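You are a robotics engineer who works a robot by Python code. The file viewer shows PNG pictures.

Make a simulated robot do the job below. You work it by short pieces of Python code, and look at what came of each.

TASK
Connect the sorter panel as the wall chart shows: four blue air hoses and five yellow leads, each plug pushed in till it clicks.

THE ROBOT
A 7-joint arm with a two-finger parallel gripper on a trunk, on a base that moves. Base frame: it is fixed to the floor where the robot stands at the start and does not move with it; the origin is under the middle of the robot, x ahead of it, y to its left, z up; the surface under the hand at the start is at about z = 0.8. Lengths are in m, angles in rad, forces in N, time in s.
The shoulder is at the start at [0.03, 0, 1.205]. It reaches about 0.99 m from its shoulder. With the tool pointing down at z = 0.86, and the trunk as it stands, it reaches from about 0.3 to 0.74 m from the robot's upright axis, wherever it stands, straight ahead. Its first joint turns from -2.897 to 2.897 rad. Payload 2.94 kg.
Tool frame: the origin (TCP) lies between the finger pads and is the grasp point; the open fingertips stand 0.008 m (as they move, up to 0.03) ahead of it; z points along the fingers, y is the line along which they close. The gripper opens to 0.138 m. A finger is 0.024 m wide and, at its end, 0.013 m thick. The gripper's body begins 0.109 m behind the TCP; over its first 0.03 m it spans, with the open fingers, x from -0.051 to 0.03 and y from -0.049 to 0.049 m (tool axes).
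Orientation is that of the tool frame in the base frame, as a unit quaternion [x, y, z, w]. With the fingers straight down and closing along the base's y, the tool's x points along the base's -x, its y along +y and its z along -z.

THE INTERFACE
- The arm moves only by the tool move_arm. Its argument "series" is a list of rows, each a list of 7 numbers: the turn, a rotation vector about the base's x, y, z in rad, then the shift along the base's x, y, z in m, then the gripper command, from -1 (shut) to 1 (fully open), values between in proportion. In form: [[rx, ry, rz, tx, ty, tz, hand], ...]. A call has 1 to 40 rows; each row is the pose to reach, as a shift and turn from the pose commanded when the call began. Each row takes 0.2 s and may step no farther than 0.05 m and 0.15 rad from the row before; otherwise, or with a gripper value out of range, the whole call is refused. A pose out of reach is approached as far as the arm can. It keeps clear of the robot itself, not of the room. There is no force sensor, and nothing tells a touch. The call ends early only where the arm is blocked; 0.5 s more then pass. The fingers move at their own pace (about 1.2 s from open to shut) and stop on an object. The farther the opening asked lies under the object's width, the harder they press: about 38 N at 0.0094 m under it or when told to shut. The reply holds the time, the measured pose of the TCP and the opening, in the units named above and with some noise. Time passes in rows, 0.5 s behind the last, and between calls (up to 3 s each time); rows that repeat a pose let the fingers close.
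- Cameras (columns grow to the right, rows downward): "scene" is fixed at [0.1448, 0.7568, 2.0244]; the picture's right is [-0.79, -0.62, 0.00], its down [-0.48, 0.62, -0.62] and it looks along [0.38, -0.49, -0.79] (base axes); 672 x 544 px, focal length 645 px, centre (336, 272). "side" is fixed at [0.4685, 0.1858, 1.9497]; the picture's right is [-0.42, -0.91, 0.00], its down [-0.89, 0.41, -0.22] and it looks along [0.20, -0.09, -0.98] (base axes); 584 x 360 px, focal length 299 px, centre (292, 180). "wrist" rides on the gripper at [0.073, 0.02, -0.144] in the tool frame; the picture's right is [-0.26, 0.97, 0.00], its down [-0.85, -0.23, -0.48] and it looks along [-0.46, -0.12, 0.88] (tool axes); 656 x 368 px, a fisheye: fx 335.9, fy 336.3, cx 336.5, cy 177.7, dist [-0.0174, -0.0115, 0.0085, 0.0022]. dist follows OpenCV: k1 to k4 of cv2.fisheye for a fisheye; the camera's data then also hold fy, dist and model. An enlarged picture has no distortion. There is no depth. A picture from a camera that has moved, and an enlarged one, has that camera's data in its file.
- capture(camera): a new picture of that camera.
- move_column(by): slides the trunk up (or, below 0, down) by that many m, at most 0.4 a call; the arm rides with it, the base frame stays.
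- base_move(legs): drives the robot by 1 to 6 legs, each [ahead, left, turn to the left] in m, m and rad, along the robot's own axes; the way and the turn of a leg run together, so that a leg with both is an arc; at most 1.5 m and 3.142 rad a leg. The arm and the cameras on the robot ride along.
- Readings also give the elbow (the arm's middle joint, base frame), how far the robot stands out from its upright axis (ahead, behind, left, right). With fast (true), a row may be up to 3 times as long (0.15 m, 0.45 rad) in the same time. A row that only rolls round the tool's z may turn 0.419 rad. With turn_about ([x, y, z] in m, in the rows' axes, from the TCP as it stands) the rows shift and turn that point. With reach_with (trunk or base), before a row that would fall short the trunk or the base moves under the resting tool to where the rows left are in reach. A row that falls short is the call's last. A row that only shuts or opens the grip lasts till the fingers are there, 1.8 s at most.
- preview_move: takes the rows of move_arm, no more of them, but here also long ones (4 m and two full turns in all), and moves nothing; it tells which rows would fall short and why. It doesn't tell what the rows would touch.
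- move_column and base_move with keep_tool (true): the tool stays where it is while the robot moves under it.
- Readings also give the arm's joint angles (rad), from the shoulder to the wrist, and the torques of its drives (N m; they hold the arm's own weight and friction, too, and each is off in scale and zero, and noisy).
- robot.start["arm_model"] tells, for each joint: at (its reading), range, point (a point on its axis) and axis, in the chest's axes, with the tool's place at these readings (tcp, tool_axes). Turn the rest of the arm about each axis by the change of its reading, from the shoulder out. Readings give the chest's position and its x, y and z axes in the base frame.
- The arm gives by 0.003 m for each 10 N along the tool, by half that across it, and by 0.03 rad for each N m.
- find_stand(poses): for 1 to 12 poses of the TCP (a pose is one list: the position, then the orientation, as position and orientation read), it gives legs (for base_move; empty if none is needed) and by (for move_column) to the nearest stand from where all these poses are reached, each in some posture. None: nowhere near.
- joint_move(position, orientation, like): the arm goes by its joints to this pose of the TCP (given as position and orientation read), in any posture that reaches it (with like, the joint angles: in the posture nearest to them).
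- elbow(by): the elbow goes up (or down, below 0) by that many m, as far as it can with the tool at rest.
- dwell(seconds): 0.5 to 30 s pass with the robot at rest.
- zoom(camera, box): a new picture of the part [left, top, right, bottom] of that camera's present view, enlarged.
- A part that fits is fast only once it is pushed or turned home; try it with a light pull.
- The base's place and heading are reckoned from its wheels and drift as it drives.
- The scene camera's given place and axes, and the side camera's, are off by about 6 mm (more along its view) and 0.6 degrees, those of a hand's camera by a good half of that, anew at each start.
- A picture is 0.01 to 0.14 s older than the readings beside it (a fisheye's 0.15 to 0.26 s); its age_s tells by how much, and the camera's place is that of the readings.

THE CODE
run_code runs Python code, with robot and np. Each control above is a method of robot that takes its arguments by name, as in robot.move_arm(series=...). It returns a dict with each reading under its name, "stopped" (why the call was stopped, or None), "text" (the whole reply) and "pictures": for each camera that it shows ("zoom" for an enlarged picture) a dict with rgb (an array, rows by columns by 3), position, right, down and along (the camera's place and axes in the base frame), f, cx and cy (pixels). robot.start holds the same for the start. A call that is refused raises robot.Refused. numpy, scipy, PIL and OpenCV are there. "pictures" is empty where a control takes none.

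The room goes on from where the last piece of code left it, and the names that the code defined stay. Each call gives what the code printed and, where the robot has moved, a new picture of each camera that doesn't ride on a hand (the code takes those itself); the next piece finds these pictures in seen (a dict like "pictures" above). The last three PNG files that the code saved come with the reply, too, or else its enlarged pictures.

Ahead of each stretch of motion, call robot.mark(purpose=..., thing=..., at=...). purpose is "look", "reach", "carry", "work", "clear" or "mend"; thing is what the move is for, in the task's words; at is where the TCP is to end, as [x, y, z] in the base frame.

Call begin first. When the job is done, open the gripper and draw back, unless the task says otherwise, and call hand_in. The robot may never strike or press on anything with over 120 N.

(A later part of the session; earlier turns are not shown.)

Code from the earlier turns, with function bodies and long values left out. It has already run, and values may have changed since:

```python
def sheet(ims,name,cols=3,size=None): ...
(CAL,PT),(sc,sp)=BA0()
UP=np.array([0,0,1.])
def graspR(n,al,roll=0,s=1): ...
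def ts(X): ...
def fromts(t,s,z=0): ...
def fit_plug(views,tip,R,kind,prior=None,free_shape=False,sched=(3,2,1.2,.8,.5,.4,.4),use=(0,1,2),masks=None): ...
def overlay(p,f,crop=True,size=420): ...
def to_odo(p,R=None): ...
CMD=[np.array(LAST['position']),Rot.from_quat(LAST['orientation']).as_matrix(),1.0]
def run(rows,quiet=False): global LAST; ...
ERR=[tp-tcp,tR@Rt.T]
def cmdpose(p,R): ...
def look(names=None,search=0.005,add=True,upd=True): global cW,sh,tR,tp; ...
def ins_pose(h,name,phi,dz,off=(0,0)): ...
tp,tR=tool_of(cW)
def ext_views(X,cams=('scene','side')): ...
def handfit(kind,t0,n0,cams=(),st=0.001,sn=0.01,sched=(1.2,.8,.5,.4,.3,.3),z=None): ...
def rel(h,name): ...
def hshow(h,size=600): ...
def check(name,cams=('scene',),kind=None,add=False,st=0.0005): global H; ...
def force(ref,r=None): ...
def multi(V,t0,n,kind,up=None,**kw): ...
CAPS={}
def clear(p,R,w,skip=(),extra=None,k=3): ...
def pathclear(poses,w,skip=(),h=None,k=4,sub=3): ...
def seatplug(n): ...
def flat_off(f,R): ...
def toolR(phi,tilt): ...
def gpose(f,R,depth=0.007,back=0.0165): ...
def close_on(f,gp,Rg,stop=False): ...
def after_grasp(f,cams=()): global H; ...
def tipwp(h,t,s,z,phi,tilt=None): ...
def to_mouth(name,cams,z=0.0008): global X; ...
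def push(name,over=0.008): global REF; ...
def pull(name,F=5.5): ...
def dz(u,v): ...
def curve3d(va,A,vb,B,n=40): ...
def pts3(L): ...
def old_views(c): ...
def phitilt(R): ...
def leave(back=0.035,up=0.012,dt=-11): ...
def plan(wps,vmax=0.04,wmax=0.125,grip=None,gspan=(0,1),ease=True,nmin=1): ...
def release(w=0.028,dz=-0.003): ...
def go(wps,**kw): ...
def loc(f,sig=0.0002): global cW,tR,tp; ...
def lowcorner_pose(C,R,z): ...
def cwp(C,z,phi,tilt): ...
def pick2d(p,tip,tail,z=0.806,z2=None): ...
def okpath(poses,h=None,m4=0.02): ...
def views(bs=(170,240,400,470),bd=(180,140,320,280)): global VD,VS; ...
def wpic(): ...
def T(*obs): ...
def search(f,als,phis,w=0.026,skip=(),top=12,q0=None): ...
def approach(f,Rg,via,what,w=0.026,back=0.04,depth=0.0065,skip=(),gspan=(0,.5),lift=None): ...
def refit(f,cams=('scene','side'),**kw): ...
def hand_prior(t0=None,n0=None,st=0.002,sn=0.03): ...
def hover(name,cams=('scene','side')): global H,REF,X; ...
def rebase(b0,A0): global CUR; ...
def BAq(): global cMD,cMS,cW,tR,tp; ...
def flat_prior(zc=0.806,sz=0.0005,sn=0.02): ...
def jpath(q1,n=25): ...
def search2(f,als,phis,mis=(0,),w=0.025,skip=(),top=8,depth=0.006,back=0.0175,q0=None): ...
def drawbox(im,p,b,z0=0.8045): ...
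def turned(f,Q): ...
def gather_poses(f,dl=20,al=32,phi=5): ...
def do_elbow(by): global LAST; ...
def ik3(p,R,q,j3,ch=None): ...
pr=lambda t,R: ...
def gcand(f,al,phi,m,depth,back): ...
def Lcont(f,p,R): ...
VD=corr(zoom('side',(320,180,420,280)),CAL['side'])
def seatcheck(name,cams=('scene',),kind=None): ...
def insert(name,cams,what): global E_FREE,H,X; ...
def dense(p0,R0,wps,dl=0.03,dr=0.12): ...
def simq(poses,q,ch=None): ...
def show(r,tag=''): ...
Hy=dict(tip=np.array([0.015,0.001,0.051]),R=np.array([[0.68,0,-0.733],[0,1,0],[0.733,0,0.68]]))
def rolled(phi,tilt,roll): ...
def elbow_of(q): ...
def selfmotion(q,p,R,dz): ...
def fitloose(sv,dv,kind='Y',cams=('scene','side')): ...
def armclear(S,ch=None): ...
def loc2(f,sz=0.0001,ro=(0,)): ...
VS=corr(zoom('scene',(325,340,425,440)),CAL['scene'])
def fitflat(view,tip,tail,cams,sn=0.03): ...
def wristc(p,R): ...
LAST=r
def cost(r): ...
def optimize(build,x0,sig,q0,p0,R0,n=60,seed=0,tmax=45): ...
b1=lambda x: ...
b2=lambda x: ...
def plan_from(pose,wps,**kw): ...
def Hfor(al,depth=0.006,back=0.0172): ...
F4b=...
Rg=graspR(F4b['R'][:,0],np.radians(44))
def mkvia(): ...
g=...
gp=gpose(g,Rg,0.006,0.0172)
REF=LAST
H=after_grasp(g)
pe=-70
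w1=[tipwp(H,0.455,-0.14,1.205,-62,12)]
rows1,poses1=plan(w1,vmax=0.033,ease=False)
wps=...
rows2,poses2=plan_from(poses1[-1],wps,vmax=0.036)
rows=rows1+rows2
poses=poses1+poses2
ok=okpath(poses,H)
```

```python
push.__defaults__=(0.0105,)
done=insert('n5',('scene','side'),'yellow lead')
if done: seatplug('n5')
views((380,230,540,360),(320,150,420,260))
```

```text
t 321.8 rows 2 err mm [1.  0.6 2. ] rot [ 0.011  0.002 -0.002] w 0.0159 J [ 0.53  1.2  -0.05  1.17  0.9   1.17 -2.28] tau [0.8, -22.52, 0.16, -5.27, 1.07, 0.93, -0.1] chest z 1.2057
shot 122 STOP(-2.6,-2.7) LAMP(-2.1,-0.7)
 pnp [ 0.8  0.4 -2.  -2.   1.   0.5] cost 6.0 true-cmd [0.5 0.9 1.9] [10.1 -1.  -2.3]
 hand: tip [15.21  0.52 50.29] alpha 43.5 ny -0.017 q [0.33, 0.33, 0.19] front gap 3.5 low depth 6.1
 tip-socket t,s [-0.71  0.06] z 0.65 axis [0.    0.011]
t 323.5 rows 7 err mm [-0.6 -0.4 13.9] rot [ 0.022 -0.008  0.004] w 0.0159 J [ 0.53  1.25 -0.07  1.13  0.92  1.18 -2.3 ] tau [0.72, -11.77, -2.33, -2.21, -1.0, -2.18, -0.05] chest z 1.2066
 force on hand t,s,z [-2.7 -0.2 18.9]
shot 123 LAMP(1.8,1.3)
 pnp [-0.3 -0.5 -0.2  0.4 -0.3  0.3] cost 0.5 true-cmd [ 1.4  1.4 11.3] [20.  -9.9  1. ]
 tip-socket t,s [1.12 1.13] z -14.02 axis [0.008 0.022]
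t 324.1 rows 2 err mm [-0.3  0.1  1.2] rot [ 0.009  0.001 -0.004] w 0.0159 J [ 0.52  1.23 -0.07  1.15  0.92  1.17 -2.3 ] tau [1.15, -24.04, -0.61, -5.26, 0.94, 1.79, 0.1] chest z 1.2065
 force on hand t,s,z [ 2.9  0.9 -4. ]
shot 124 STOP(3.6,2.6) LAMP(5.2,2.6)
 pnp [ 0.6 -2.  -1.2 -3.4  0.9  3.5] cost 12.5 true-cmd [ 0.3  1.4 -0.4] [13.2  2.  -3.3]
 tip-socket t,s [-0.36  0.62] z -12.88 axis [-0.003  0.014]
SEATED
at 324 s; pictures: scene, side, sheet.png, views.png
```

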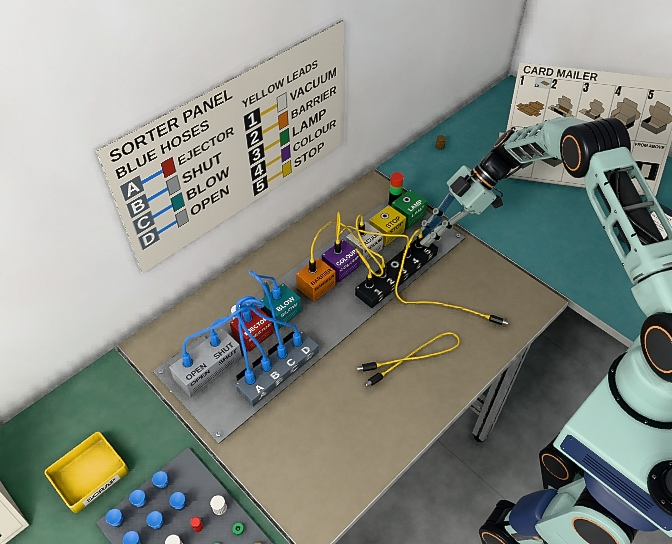

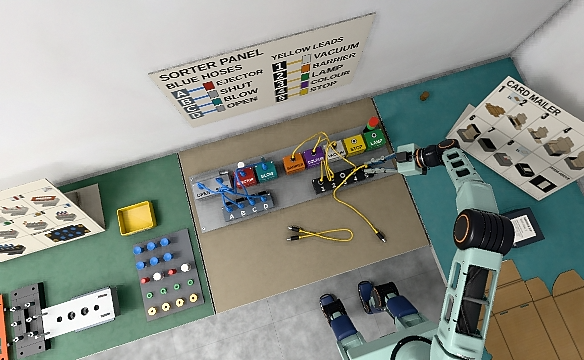

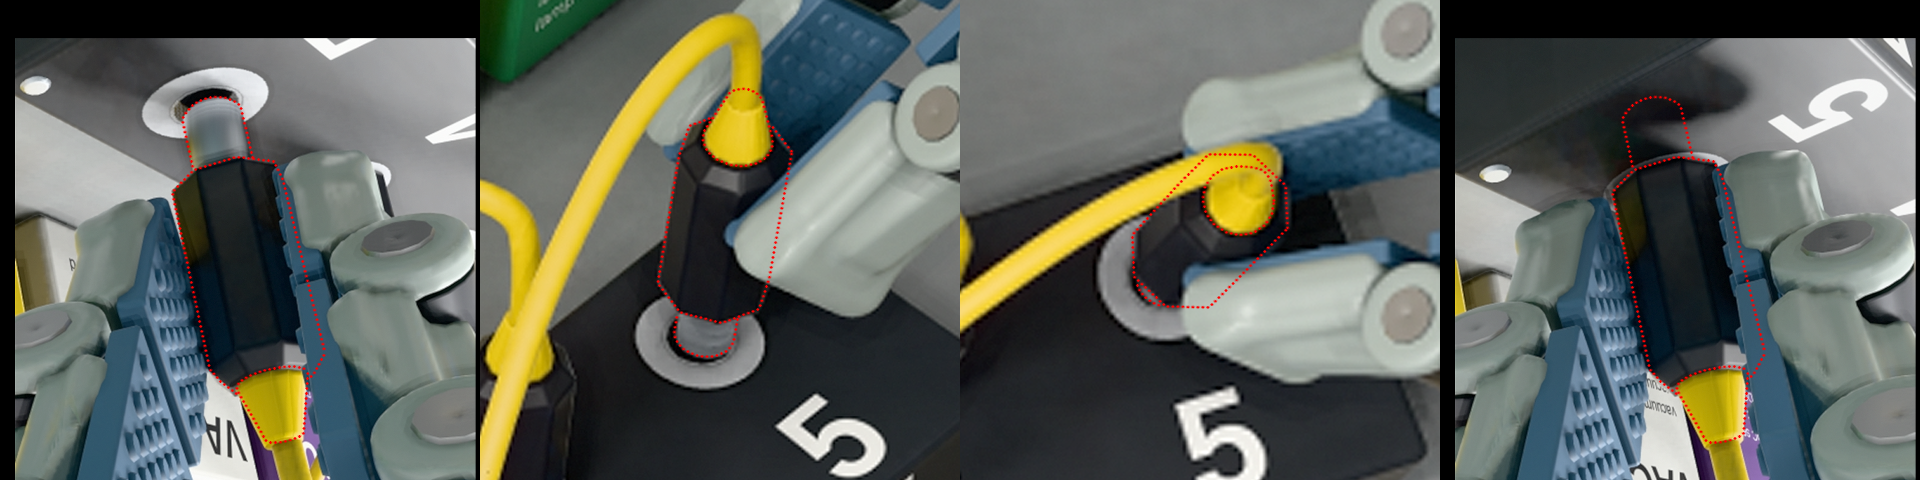

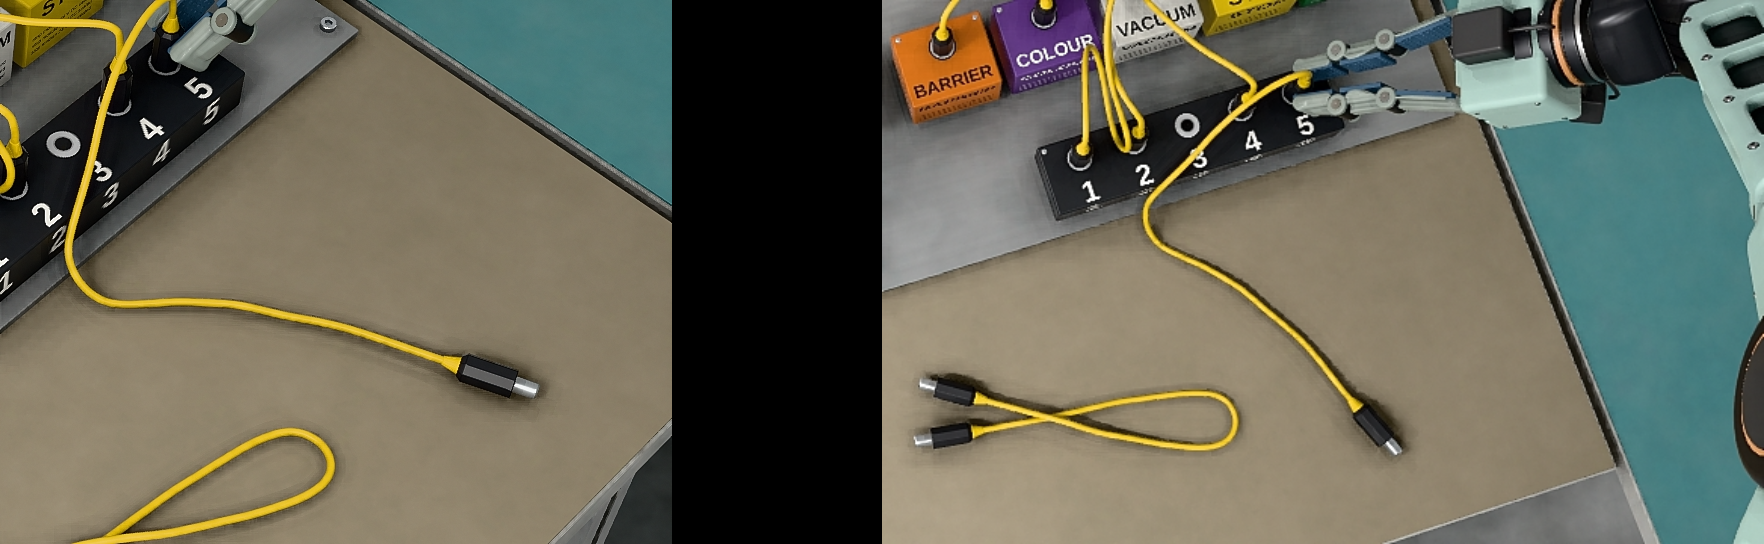

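```python
y6=multi(*(lambda t0,n0:(ext_views(t0-0.026*n0),t0,n0))(*pick2d(VD,dz(1400,452),dz(1350,397))),'Y',prior=flat_prior(sn=0.04),sched=(3,2,1.2,.8,.5,.4))
Rg=graspR(y6['R'][:,0],np.radians(44)); gp=gpose(y6,Rg,0.0058,0.0172); print(np.round(phitilt(Rg)[:2]),round(flat_off(y6,Rg)))
def mkvia(): return [leave(back=0.04,up=0.015,dt=-8),(fromts(0.52,-0.15,0.915),toolR(-45,-5))]
rows,ok=approach(y6,Rg,mkvia(),'second plug of the lead in socket 5',w=0.027,back=0.035,depth=0.0058,skip=('Pn5',))
if ok:
    release(0.027,dz=-0.002); rows,ok=approach(y6,Rg,mkvia(),'second plug of the lead in socket 5',w=0.027,back=0.035,depth=0.0058,skip=('Pn5',))
    run(rows); look(add=False); wpic(); g=loc2(y6,ro=(-15,0,15)); hshow(g,600)
```

```text
length 54.3
 plug tip t,s [ 0.3551 -0.0924] z 0.8057 n t,s [-0.925 -0.381] nz 0.01 q [0.54, 0.39]
[-22. -47.] 9
 at grasp [(1.7, 'table', 'finger'), (57.7, 'd3', 'box'), (68.1, 'MB', 'box')] flat 9
 clear [(6.3, 'MB', 'finger', 0), (25.8, 'table', 'finger', 16), (33.3, 'Pn4', 'finger', 0), (36.2, 'plate', 'finger', 0)]
 rows 18 end J [-0.45  1.38 -0.75  1.47  0.43  1.3  -0.75] margin [2.36 0.68 1.8  0.86 1.97 0.62 0.72] err 0.0 max step 0.15
 at grasp [(1.7, 'table', 'finger'), (57.7, 'd3', 'box'), (68.1, 'MB', 'box')] flat 9
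 clear [(4.3, 'MB', 'finger', 0), (25.8, 'table', 'finger', 16), (33.3, 'Pn4', 'finger', 0), (34.2, 'plate', 'finger', 0)]
 rows 18 end J [-0.46  1.37 -0.75  1.47  0.43  1.3  -0.75] margin [2.35 0.69 1.8  0.86 1.97 0.62 0.72] err 0.0 max step 0.15
t 329.0 rows 17 err mm [ 1.1 -0.1  1.1] rot [-0.004 -0.011 -0.004] w 0.0267 J [-0.45  1.34 -0.75  1.4   0.4   1.38 -0.72] tau [0.89, -19.23, -7.04, -0.69, -0.82, 0.87, 0.02] chest z 1.206
shot 125 
 pnp [0. 0. 0. 0. 0. 0.] cost 0.0 true-cmd [ 1.4 -1.9  0.1] [-4.5 -7.4 -2. ]
 seen minus known [-0.5 -2.1 -0.3] [0.63] flat -2
at 329 s; pictures: scene, side, w.png, sheet.png
```

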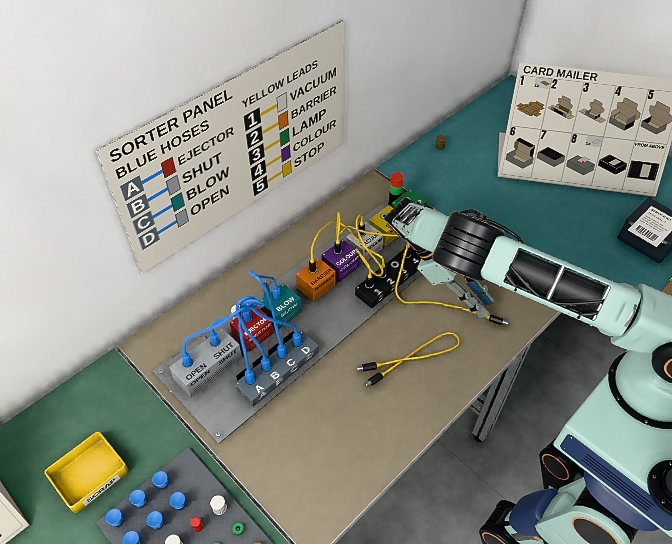

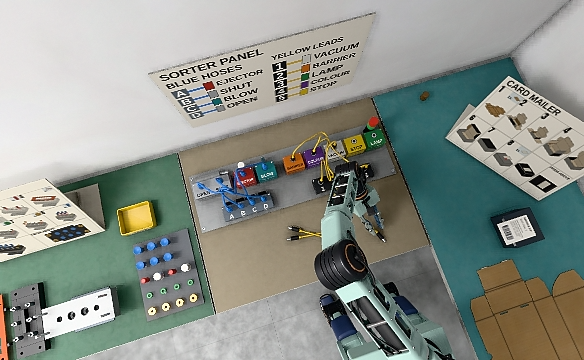

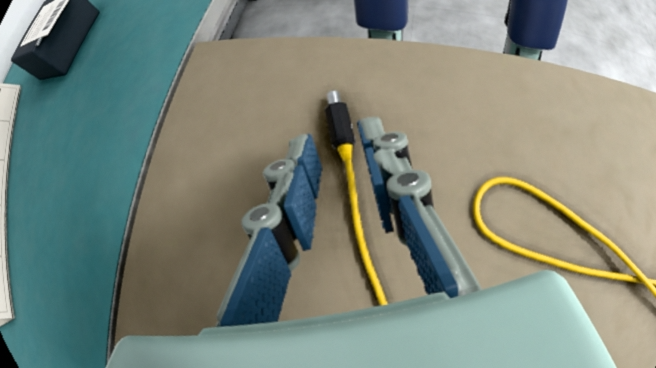

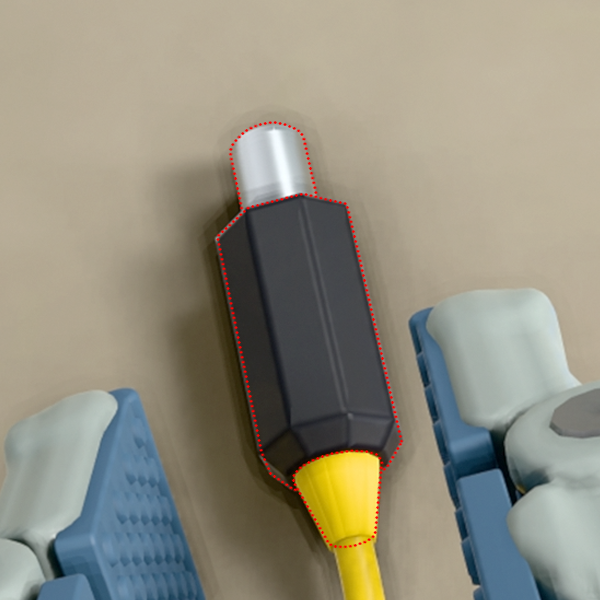

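```python
gp=gpose(g,Rg,0.006,0.0172); REF=LAST; close_on(g,gp,Rg); force(REF); H=after_grasp(g); hshow(H,400)
pe=-42
wps=[tipwp(H,0.385,-0.095,0.87,-24,-36),tipwp(H,0.52,-0.12,1.01,-32,-5),tipwp(H,0.68,-0.125,1.11,pe,22),tipwp(H,0.755,-0.105,1.06,pe,35),tipwp(H,0.757,-0.10,0.98,pe,40)]
rows,poses=plan(wps,vmax=0.038); ok=okpath(poses+dense(*poses[-1],[ins_pose(H,'STOP',pe,-0.013)])); pathclear(poses,0.016,('table',),H)
if ok and abs(LAST['width']-0.016)<0.0015:
    robot.mark(purpose='carry',thing='second plug of lead 5 to socket STOP',at=list(map(float,to_odo(ins_pose(H,'STOP',pe,0.01)[0]))))
    run(rows); look(add=False); views((310,140,490,310),(295,100,405,200))
```

```text
t 330.7 rows 5 err mm [-0.1 -0.5  3.2] rot [-0.003 -0.012 -0.005] w 0.0156 J [-0.46  1.35 -0.74  1.49  0.42  1.3  -0.75] tau [1.08, -18.11, -6.98, -0.76, -0.81, 1.03, 0.06] chest z 1.2015
 force on hand t,s,z [0.7 0.  0.3]
shot 126 
 pnp [0. 0. 0. 0. 0. 0.] cost 0.0 true-cmd [1.5 1.2 2.6] [ -1.1 -10.1  -5.5]
 before closing: grip point [-6.1 -2.  31.5] n [ 0.694 -0.004  0.72 ]
 expected tip [14.67  1.1  53.06] 43.9
 hand: tip [13.71  0.98 51.06] alpha 43.6 ny 0.002 q [0.39] front gap 3.1 low depth 4.4
 rows 24 end J [ 0.29  1.16 -0.27  1.24  1.37  0.92 -2.09] margin [2.38 0.75 1.7  0.9  1.49 0.73 0.92] err 0.0 max step 0.11
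 clear [(62.1, 'd3', 'box', 0), (72.8, 'MB', 'box', 0), (79.2, 'd1', 'wrist', 0), (80.8, 'Pn4', 'box', 0)]
t 334.9 rows 19 err mm [ 0.3 -0.2  2.4] rot [ 0.005 -0.001 -0.004] w 0.0156 J [ 0.2   0.96 -0.4   1.22  1.2   1.04 -1.78] tau [0.64, -21.82, -3.46, -6.49, 0.86, 0.38, 0.09] chest z 1.2066
shot 127 
 pnp [0. 0. 0. 0. 0. 0.] cost 0.0 true-cmd [1.  1.4 2.4] [ 4.5 -1.8 -6.6]
at 335 s; pictures: scene, side, sheet.png, views.png
```

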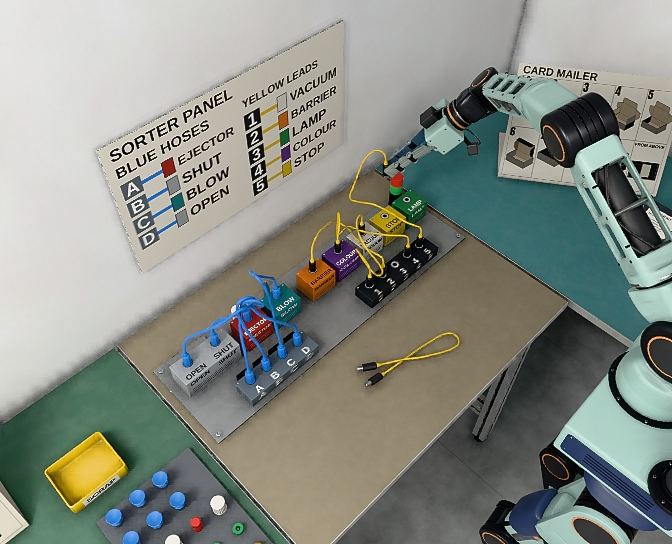

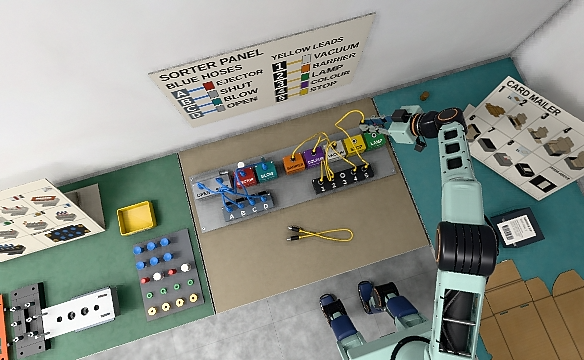

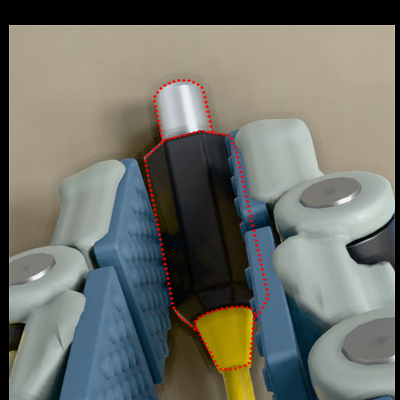

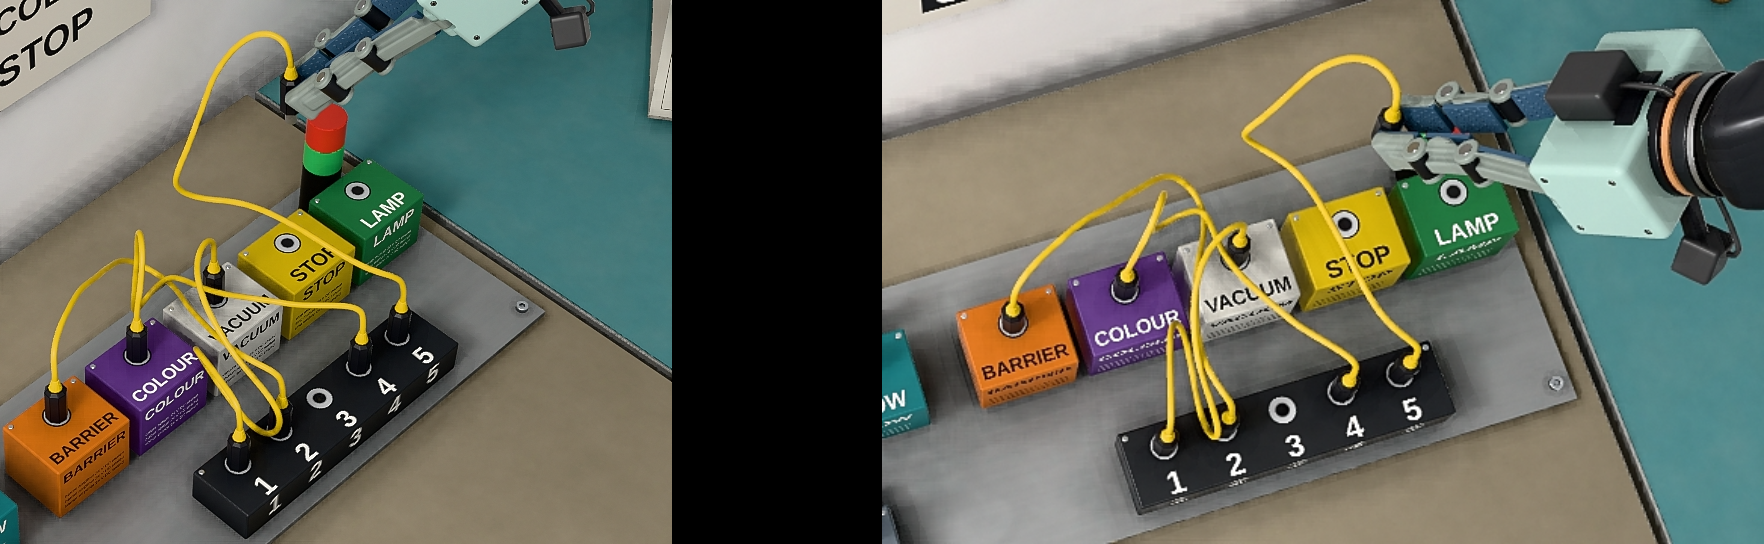

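```python
cc=curve3d(VS,[(402,298),(398,280),(360,262),(320,240),(280,214),(230,201),(180,188)],VD,[dz(*p) for p in [(1414,352),(1410,342),(1385,320),(1355,268),(1335,222),(1295,172),(1247,135)]]); pts3(cc)
wps=[cmdpose(*ins_pose(H,'STOP',pe,0.06,off=(0,-0.022))),cmdpose(*ins_pose(H,'STOP',pe,0.016,off=(0,-0.02))),cmdpose(*ins_pose(H,'STOP',pe,0.009))]
rows,poses=plan(wps,vmax=0.025); ok=okpath(poses,H); pathclear(poses,0.016,(),H)
if ok:
    run(rows); hover('STOP'); views((330,170,450,280),(310,110,400,185))
```

```text
[(642, -108, 877), (642, -101, 896), (651, -95, 906), (660, -87, 911), (672, -82, 913), (686, -79, 914), (699, -78, 915), (713, -77, 915), (725, -76, 917), (739, -75, 915), (754, -72, 912), (767, -69, 909), (781, -64, 907), (791, -58, 908), (803, -50, 911), (811, -41, 915)]
 rows 8 end J [ 0.28  1.13 -0.29  1.26  1.36  0.94 -2.07] margin [2.56 0.93 2.17 1.19 1.5  0.97 0.93] err 0.0 max step 0.07
 tip [(756, -104, 970), (749, -118, 928), (748, -119, 881), (748, -102, 867)]
 clear [(7.0, 'STOP', 'plug', 7), (30.2, 'LAMP', 'finger', 5), (34.9, 'tower', 'knuckle', 4), (46.1, 'VACUUM', 'plug', 7)]
t 336.6 rows 8 err mm [-1.   0.8  2.1] rot [ 0.011 -0.002 -0.003] w 0.0156 J [ 0.29  1.13 -0.28  1.26  1.36  0.94 -2.07] tau [0.5, -22.46, -2.76, -5.92, 0.75, 0.78, 0.02] chest z 1.2068
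shot 128 STOP(0.8,1.6) LAMP(0.6,1.7)
 pnp [-0.8 -0.1 -1.7  0.7 -0.3 -0.7] cost 3.5 true-cmd [ 0.3 -1.1  1.1] [ 8.6 -2.1 -2.2]
 hand: tip [13.83  1.   51.09] alpha 44.1 ny 0.004 q [0.33, 0.2, 0.18] front gap 3.1 low depth 4.2
 tip-socket t,s [-0.6  -2.28] z 7.68 axis [-0.008  0.   ]
at 337 s; pictures: scene, side, w.png, sheet.png, views.png
```

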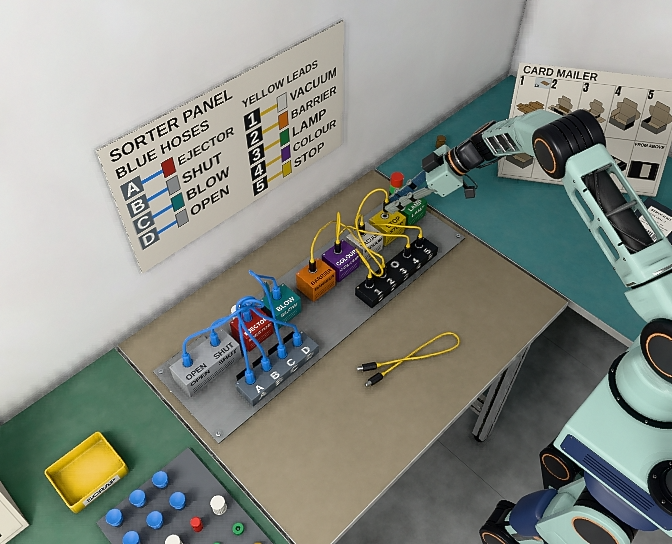

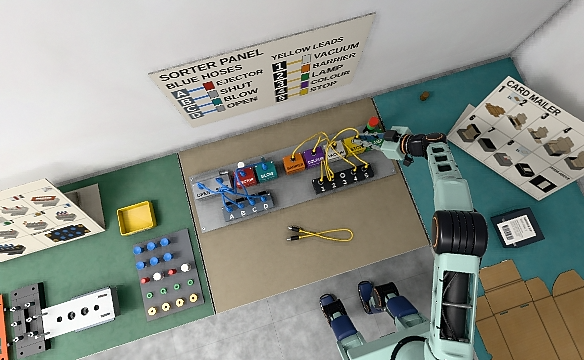

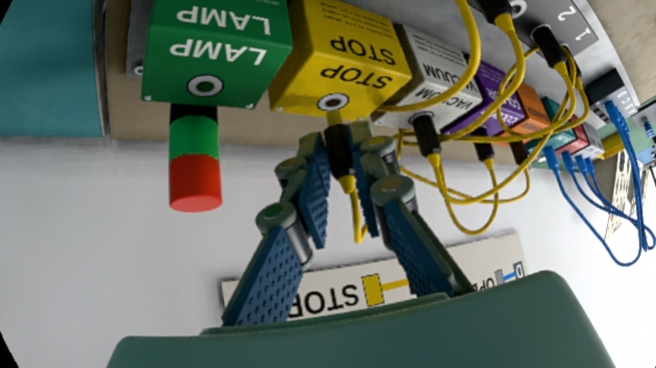

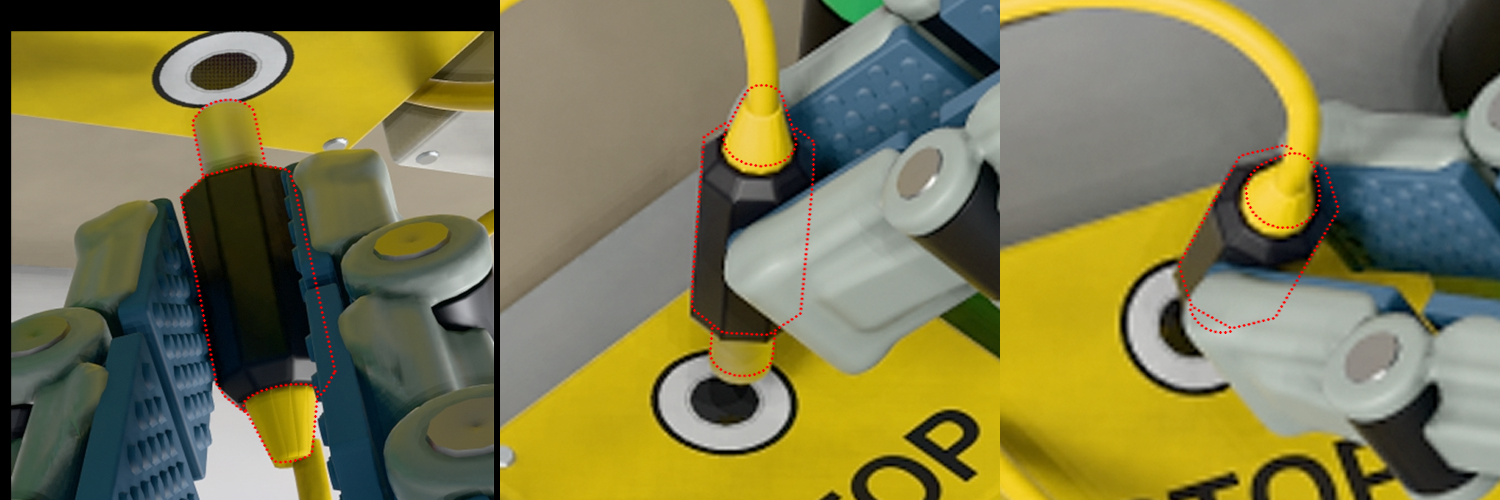

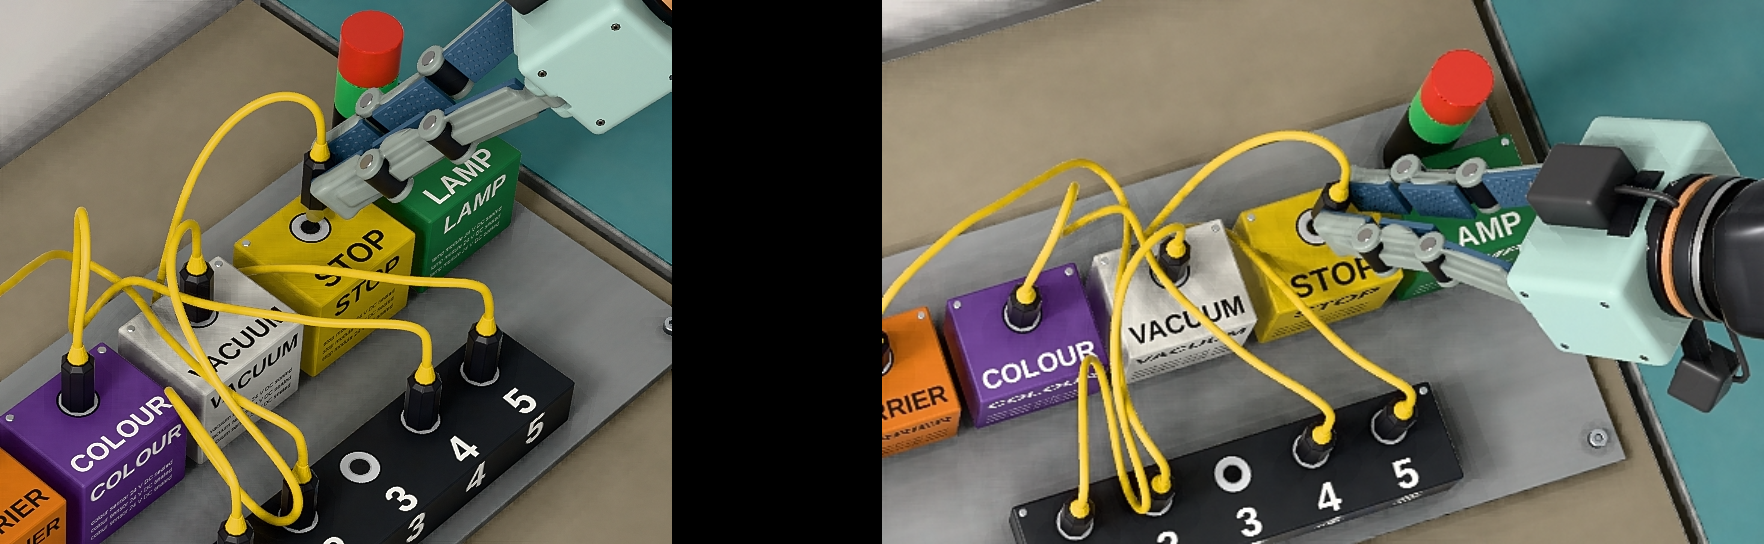

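```python
best=None
for d_ in (0,0.001,0.002):
    v=(H['tip']-np.array([0.073,0.02,-0.144])); v/=np.linalg.norm(v)
    h=handfit('Y',H['tip']-d_*v,H['R'][:,0],cams=('scene','side'),st=0.003,sn=0.02,sched=(2,1.2,.8,.5,.4,.3))
    if best is None or sum(h['q'])>sum(best['q']): best=h
H=best; X=rel(H,'STOP'); hshow(H,600)
Vv=ext_views(tp+tR@(H['tip']-0.02*H['R'][:,0])); fw=fit_plug(Vv,tp+tR@H['tip'],tR@H['R'],'Y',prior=lambda t,R:(R[:,0]-tR@H['R'][:,0])/0.005,sched=(2,1.2,.8,.5,.4),masks=None); d=fw['tip']-PT['STOP']; print('fixed cameras only',(ts(d)*1000).round(2),round(d[2]*1000,2),fw['q'])
```

```text
hand: tip [13.86  0.99 51.08] alpha 44.1 ny 0.004 q [0.32, 0.2, 0.19] front gap 3.1 low depth 4.2
 hand: tip [13.78  1.   51.19] alpha 43.9 ny 0.003 q [0.3, 0.2, 0.19] front gap 3.1 low depth 4.2
 hand: tip [13.71  0.98 51.22] alpha 43.7 ny 0.002 q [0.35, 0.18, 0.14] front gap 3.2 low depth 4.3
 tip-socket t,s [-0.61 -2.3 ] z 7.68 axis [-0.008 -0.   ]
fixed cameras only [-1.47 -1.17] 7.68 [0.45, 0.28]
at 337 s; pictures: sheet.png
```

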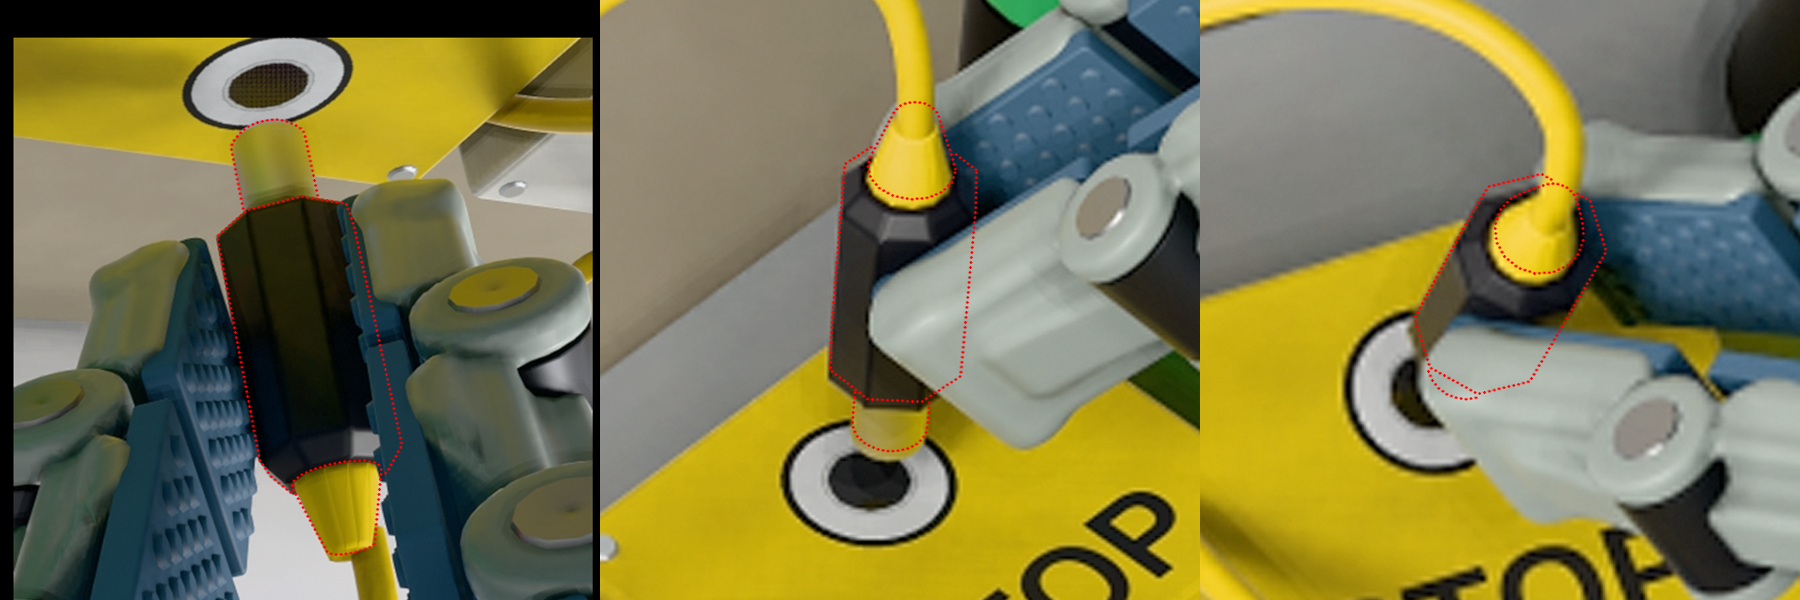

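```python
X=check('STOP',('scene','side')); hshow(H,500)
```

```text
shot 129 STOP(0.8,1.5) LAMP(0.7,1.7)
 pnp [-0.8 -0.1 -1.8  0.5 -0.4 -0.3] cost 3.7 true-cmd [ 0.1 -1.1  1.2] [ 9.  -2.1 -2.4]
 hand: tip [13.81  0.99 51.2 ] alpha 44.2 ny 0.004 q [0.35, 0.19, 0.16] front gap 3.1 low depth 4.1
 tip-socket t,s [-0.64 -2.29] z 7.74 axis [-0.009 -0.   ]
at 337 s; pictures: sheet.png
```

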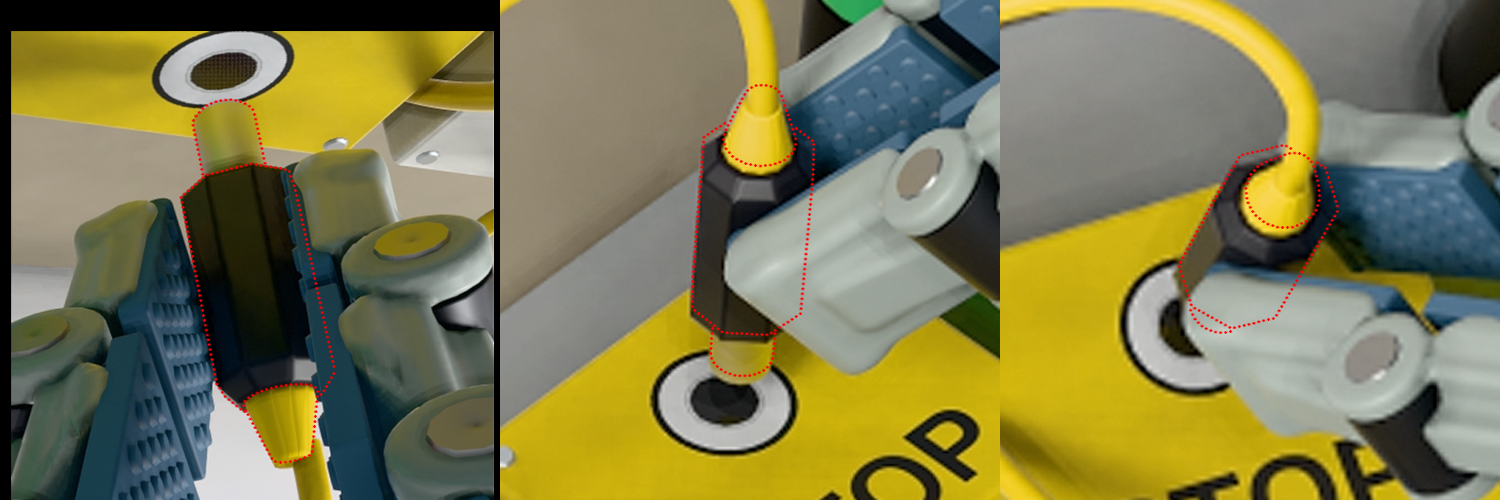

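```python
def extfit(name):
    Vv=ext_views(tp+tR@(H['tip']-0.02*H['R'][:,0])); fw=fit_plug(Vv,tp+tR@H['tip'],tR@H['R'],'Y',prior=lambda t,R:(R[:,0]-tR@H['R'][:,0])/0.005,sched=(2,1.2,.8,.5,.4)); d=fw['tip']-PT[name]; print(' fixed cameras only',(ts(d)*1000).round(2),round(d[2]*1000,2),fw['q']); return d
d=extfit('STOP'); tp=tp+0.6*(d-X)*[1,1,0]
robot.mark(purpose='work',thing='push the yellow lead plug into socket STOP',at=list(map(float,CMD[0]-X-0.013*UP)))
X=to_mouth('STOP',('scene','side'),z=0.0012); E_FREE=ERR[0][2]; d=extfit('STOP'); hshow(H,500)
```

```text
fixed cameras only [-1.41 -1.23] 7.64 [0.44, 0.32]
t 337.4 rows 2 err mm [0.  0.6 2.4] rot [ 0.011 -0.003 -0.002] w 0.0156 J [ 0.29  1.14 -0.28  1.25  1.36  0.94 -2.07] tau [1.09, -22.22, -2.03, -5.66, 0.78, 0.63, 0.1] chest z 1.2068
shot 130 STOP(-0.7,-1.6) LAMP(-0.8,-0.5)
 pnp [ 0.8  0.9 -1.4 -0.   1.  -0.6] cost 3.7 true-cmd [0.1 0.3 2.1] [ 8.3 -3.7 -1.8]
 hand: tip [14.23  1.12 50.16] alpha 44.0 ny 0.002 q [0.38, 0.19, 0.27] front gap 2.7 low depth 5.2
 tip-socket t,s [-0.51  0.17] z 2.54 axis [-0.004 -0.001]
 fixed cameras only [-0.49  0.09] 1.5 [0.49, 0.37]
at 337 s; pictures: scene, side, sheet.png
```

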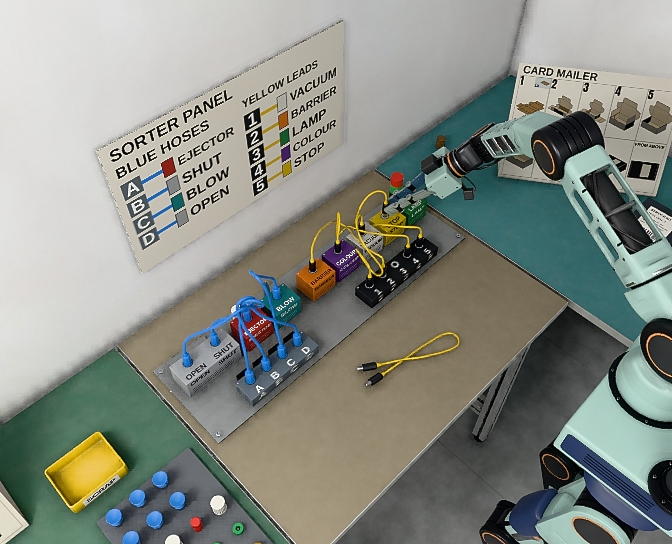

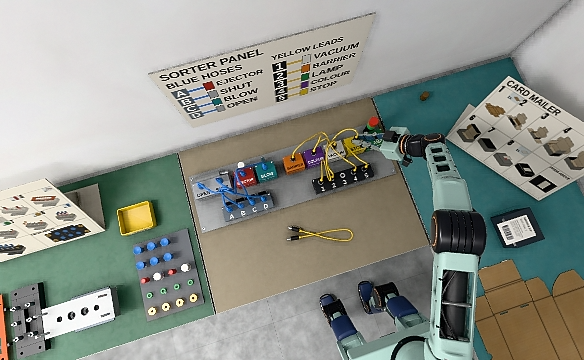

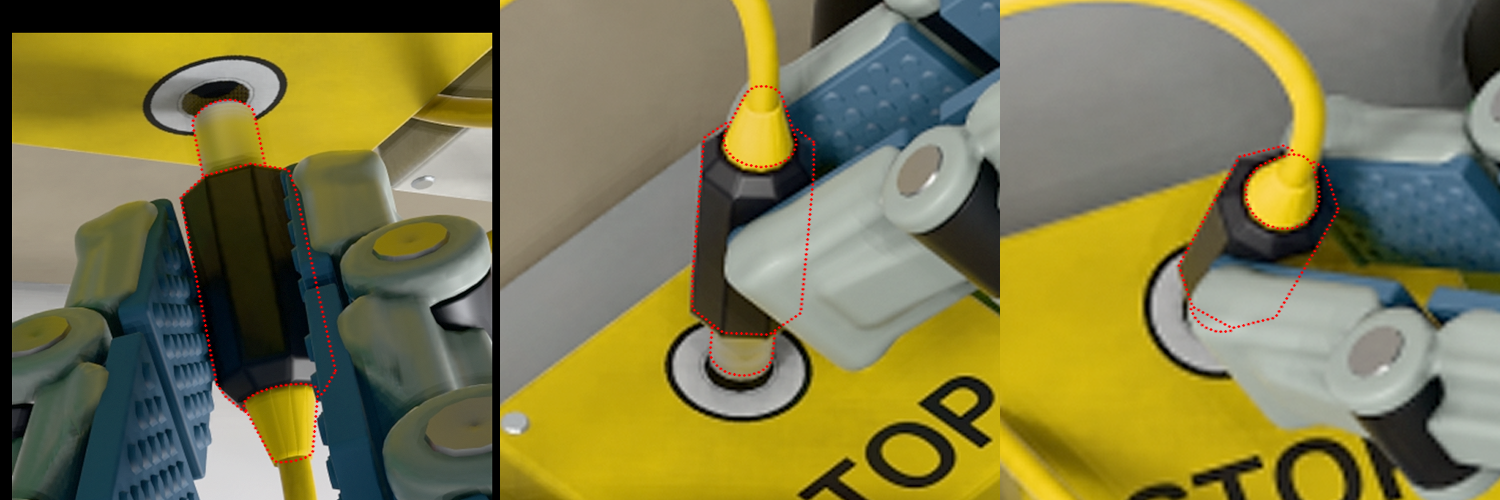

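```python
X,F=push('STOP'); d=extfit('STOP')
if X[2]<-0.0124 or d[2]<-0.0126:
    X,F=pull('STOP',F=5.0); d=extfit('STOP')
f_=dict(tip=PT['STOP']-0.013*UP,R=tR@H['R'],S=H['S'],kind='Y'); s1=ext_views(PT['STOP']+0.012*UP,('scene',))[0]; sheet([overlay(H['vs'][-1],H,size=600),overlay(s1,f_,size=600)],'sheet',cols=2)
views((340,310,480,410),(275,210,365,260))
```

```text
t 338.9 rows 7 err mm [ 0.9  0.5 14.3] rot [ 0.015 -0.013  0.   ] w 0.0156 J [ 0.31  1.18 -0.26  1.22  1.38  0.93 -2.1 ] tau [-0.1, -11.32, -1.71, -1.05, -0.67, -1.09, -0.16] chest z 1.2076
 force on hand t,s,z [-4.3 -1.8 16.8]
shot 131 LAMP(-0.9,-0.4)
 pnp [ 0.2  0.4  0.1 -0.3  0.1 -0.1] cost 0.2 true-cmd [ 0.4 -0.  12.9] [ 14.9 -18.3   0. ]
 tip-socket t,s [0.9  0.14] z -12.54 axis [0.009 0.008]
 fixed cameras only [-0.27 -0.14] -13.11 [0.38, 0.43]
t 339.6 rows 2 err mm [-0.6  0.1 -1.8] rot [ 0.006  0.003 -0.006] w 0.0156 J [ 0.28  1.17 -0.29  1.24  1.38  0.93 -2.09] tau [-0.02, -25.12, -1.05, -6.76, 1.24, 1.68, 0.15] chest z 1.2061
 force on hand t,s,z [ 1.3 -1.6 -4.9]
shot 132 LAMP(1.8,-0.4)
 pnp [ 0.6 -0.8  0.1  0.4  0.4  0.3] cost 1.1 true-cmd [ 1.1  0.4 -3.9] [ 6.2  2.3 -4.1]
 tip-socket t,s [0.77 0.08] z -14.12 axis [-0.01  -0.004]
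 fixed cameras only [-0.26 -0.21] -13.0 [0.46, 0.39]
at 340 s; pictures: scene, side, sheet.png, views.png
```

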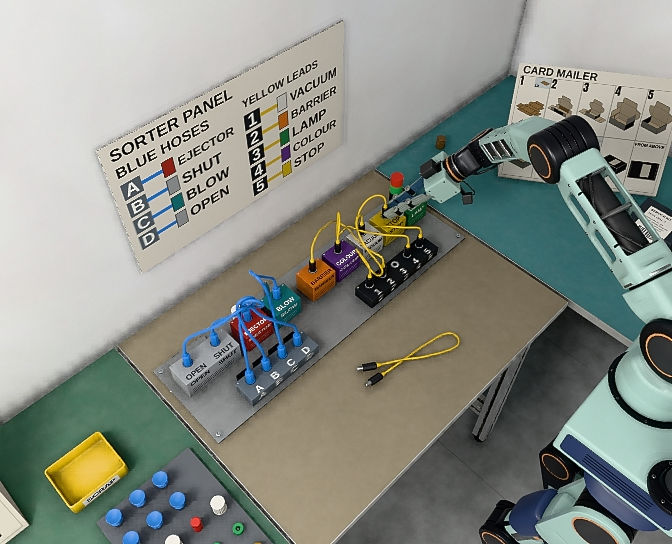

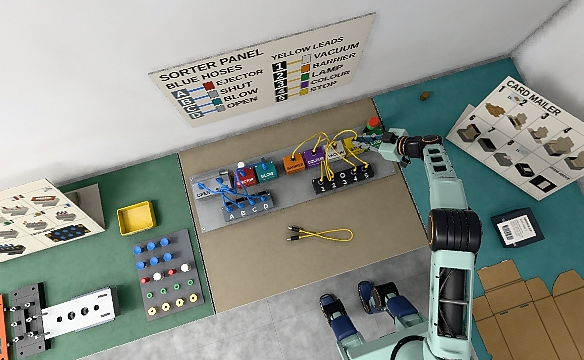

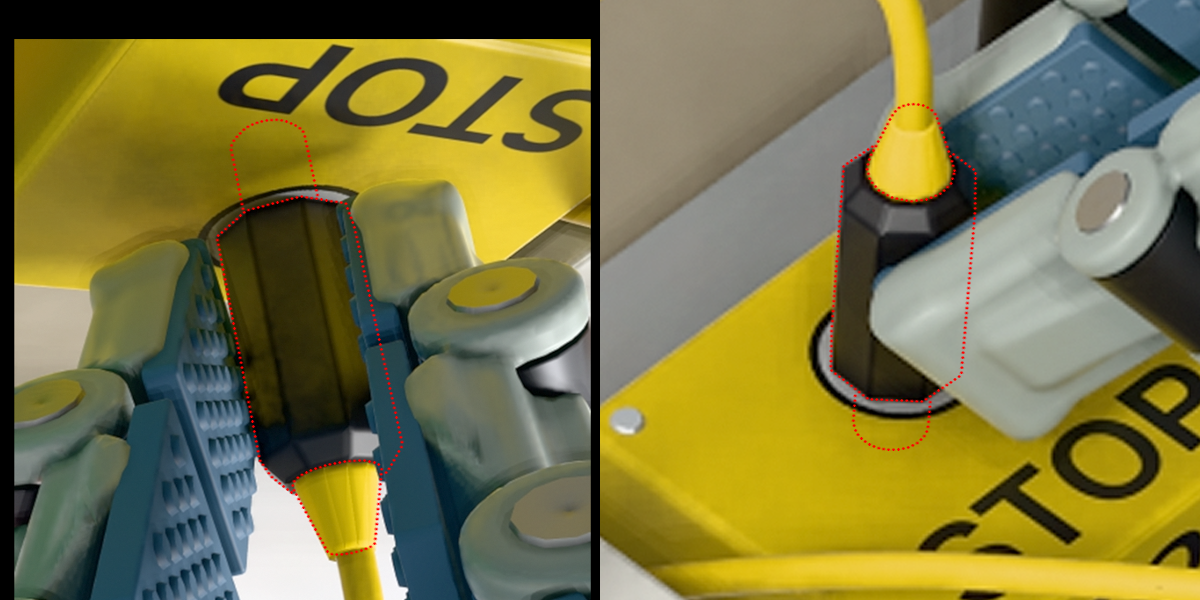

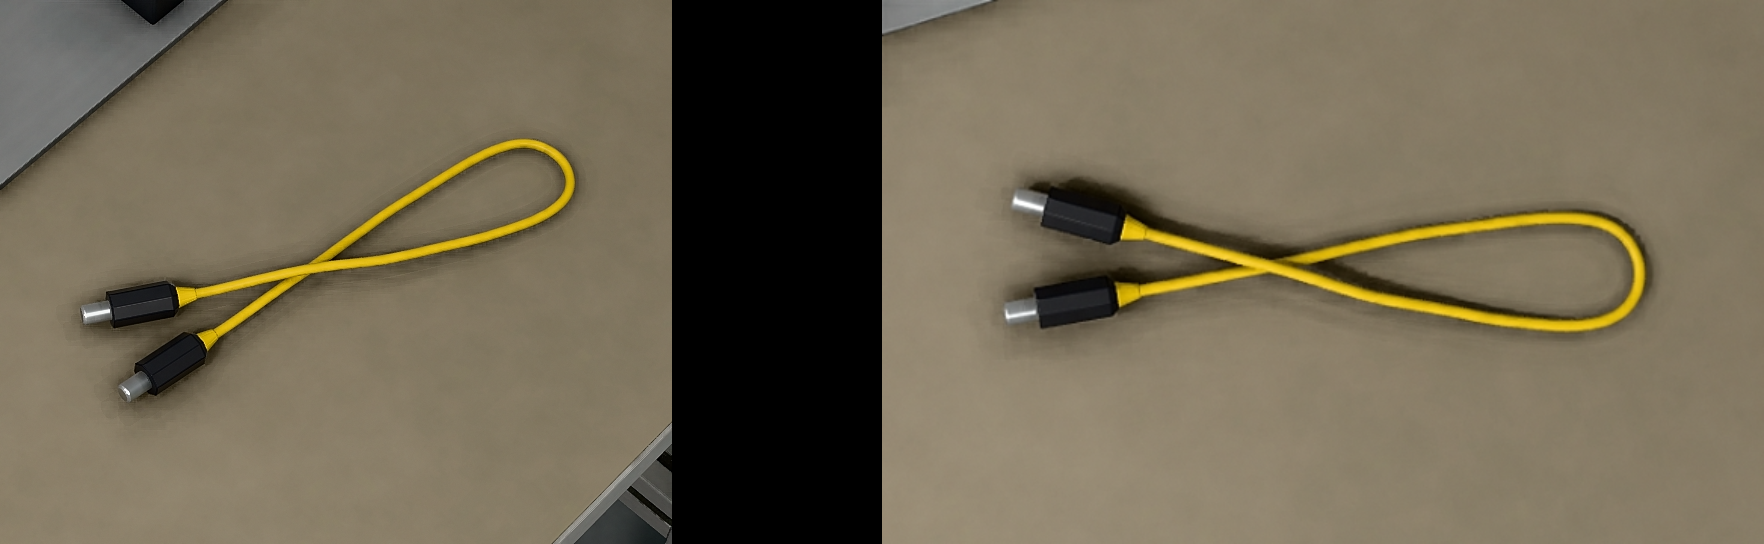

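```python
seatplug('STOP')
Fa=fitloose([(83,314),(197,293)],[(1014,200),(1146,232)]); Fb=fitloose([(124,393),(217,333)],[(1005,312),(1140,291)])
sheet([overlay(v,f,size=450) for f in (Fa,Fb) for v in f['vs']],'sheet',cols=4)
CAPS['Yb']=(np.array([Fb['tip']-a*Fb['R'][:,0] for a in (0.019,0.036)]),0.008)
CAPS['d3']=(np.array([fromts(*p) for p in [(.64,.07,.88),(.66,.065,.905),(.70,.05,.89),(.67,.045,.87),(.63,.04,.875),(.67,.03,.915),(.72,.01,.93),(.749,-.017,.92)]]),0.004)
CAPS['d5']=(np.array([fromts(*p) for p in [(.64,-.106,.88),(.655,-.10,.90),(.70,-.08,.89),(.75,-.055,.865),(.79,-.02,.85),(.78,-.05,.93),(.75,-.099,.92)]]),0.004)
for al in (38,44,50):
    Rg=graspR(Fa['R'][:,0],np.radians(al)); gp=gpose(Fa,Rg,0.0055,0.0165); print(al,np.round(phitilt(Rg)[:2]),round(flat_off(Fa,Rg)),clear(gp,Rg,0.020),clear(gp-0.015*Rg[:,2],Rg,0.020,k=2),clear(gp+0.01*UP,Rg,0.020,k=2))
for ph in (-20,-10,0,10): print(ph,clear(*ins_pose(Hy,'n3',ph,-0.013),0.025,(),k=5))
```

```text
pt [0.4852 0.1935] 0.8066 [0.0002 0.0002]
  pt [0.5123 0.2389] 0.809 [0.0004 0.0004]
 len 52.9
 plug tip t,s [0.5136 0.2388] z 0.8065 n t,s [0.53  0.848] nz 0.01 q [0.62, 0.44]
  pt [0.4646 0.2025] 0.8074 [0.0002 0.0002]
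  pt [0.4725 0.2544] 0.8081 [0.0001 0.0001]
 len 52.5
 plug tip t,s [0.4722 0.2556] z 0.8088 n t,s [0.128 0.99 ] nz 0.056 q [0.5, 0.45]
38 [122. -53.] -4 [(-1.1, 'Yb', 'finger'), (2.8, 'table', 'finger'), (68.0, 'plate', 'finger')] [(-0.2, 'Yb', 'finger'), (11.9, 'table', 'finger')] [(2.3, 'Yb', 'finger'), (12.8, 'table', 'finger')]
44 [122. -47.] -4 [(-1.6, 'Yb', 'finger'), (2.8, 'table', 'finger'), (67.7, 'plate', 'finger')] [(0.7, 'Yb', 'finger'), (13.1, 'table', 'finger')] [(1.7, 'Yb', 'finger'), (12.8, 'table', 'finger')]
50 [122. -41.] -4 [(-1.8, 'Yb', 'finger'), (2.8, 'table', 'finger'), (67.3, 'plate', 'finger')] [(1.5, 'Yb', 'finger'), (14.2, 'table', 'finger')] [(1.1, 'Yb', 'finger'), (12.8, 'table', 'finger')]
-20 [(2.6, 'Pn4', 'knuckle'), (4.5, 'd2', 'knuckle'), (5.0, 'MB', 'finger'), (10.4, 'Pn2', 'finger'), (26.5, 'd1', 'finger')]
-10 [(5.0, 'MB', 'finger'), (7.5, 'Pn4', 'knuckle'), (9.5, 'Pn2', 'finger'), (10.3, 'd2', 'knuckle'), (23.8, 'd1', 'finger')]
0 [(5.0, 'MB', 'finger'), (9.9, 'Pn2', 'finger'), (10.1, 'Pn4', 'finger'), (16.3, 'd2', 'knuckle'), (18.6, 'd1', 'knuckle')]
10 [(5.0, 'MB', 'finger'), (7.5, 'Pn2', 'knuckle'), (9.7, 'Pn4', 'finger'), (12.5, 'd1', 'knuckle'), (15.7, 'd3', 'knuckle')]
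at 340 s; pictures: sheet.png
```

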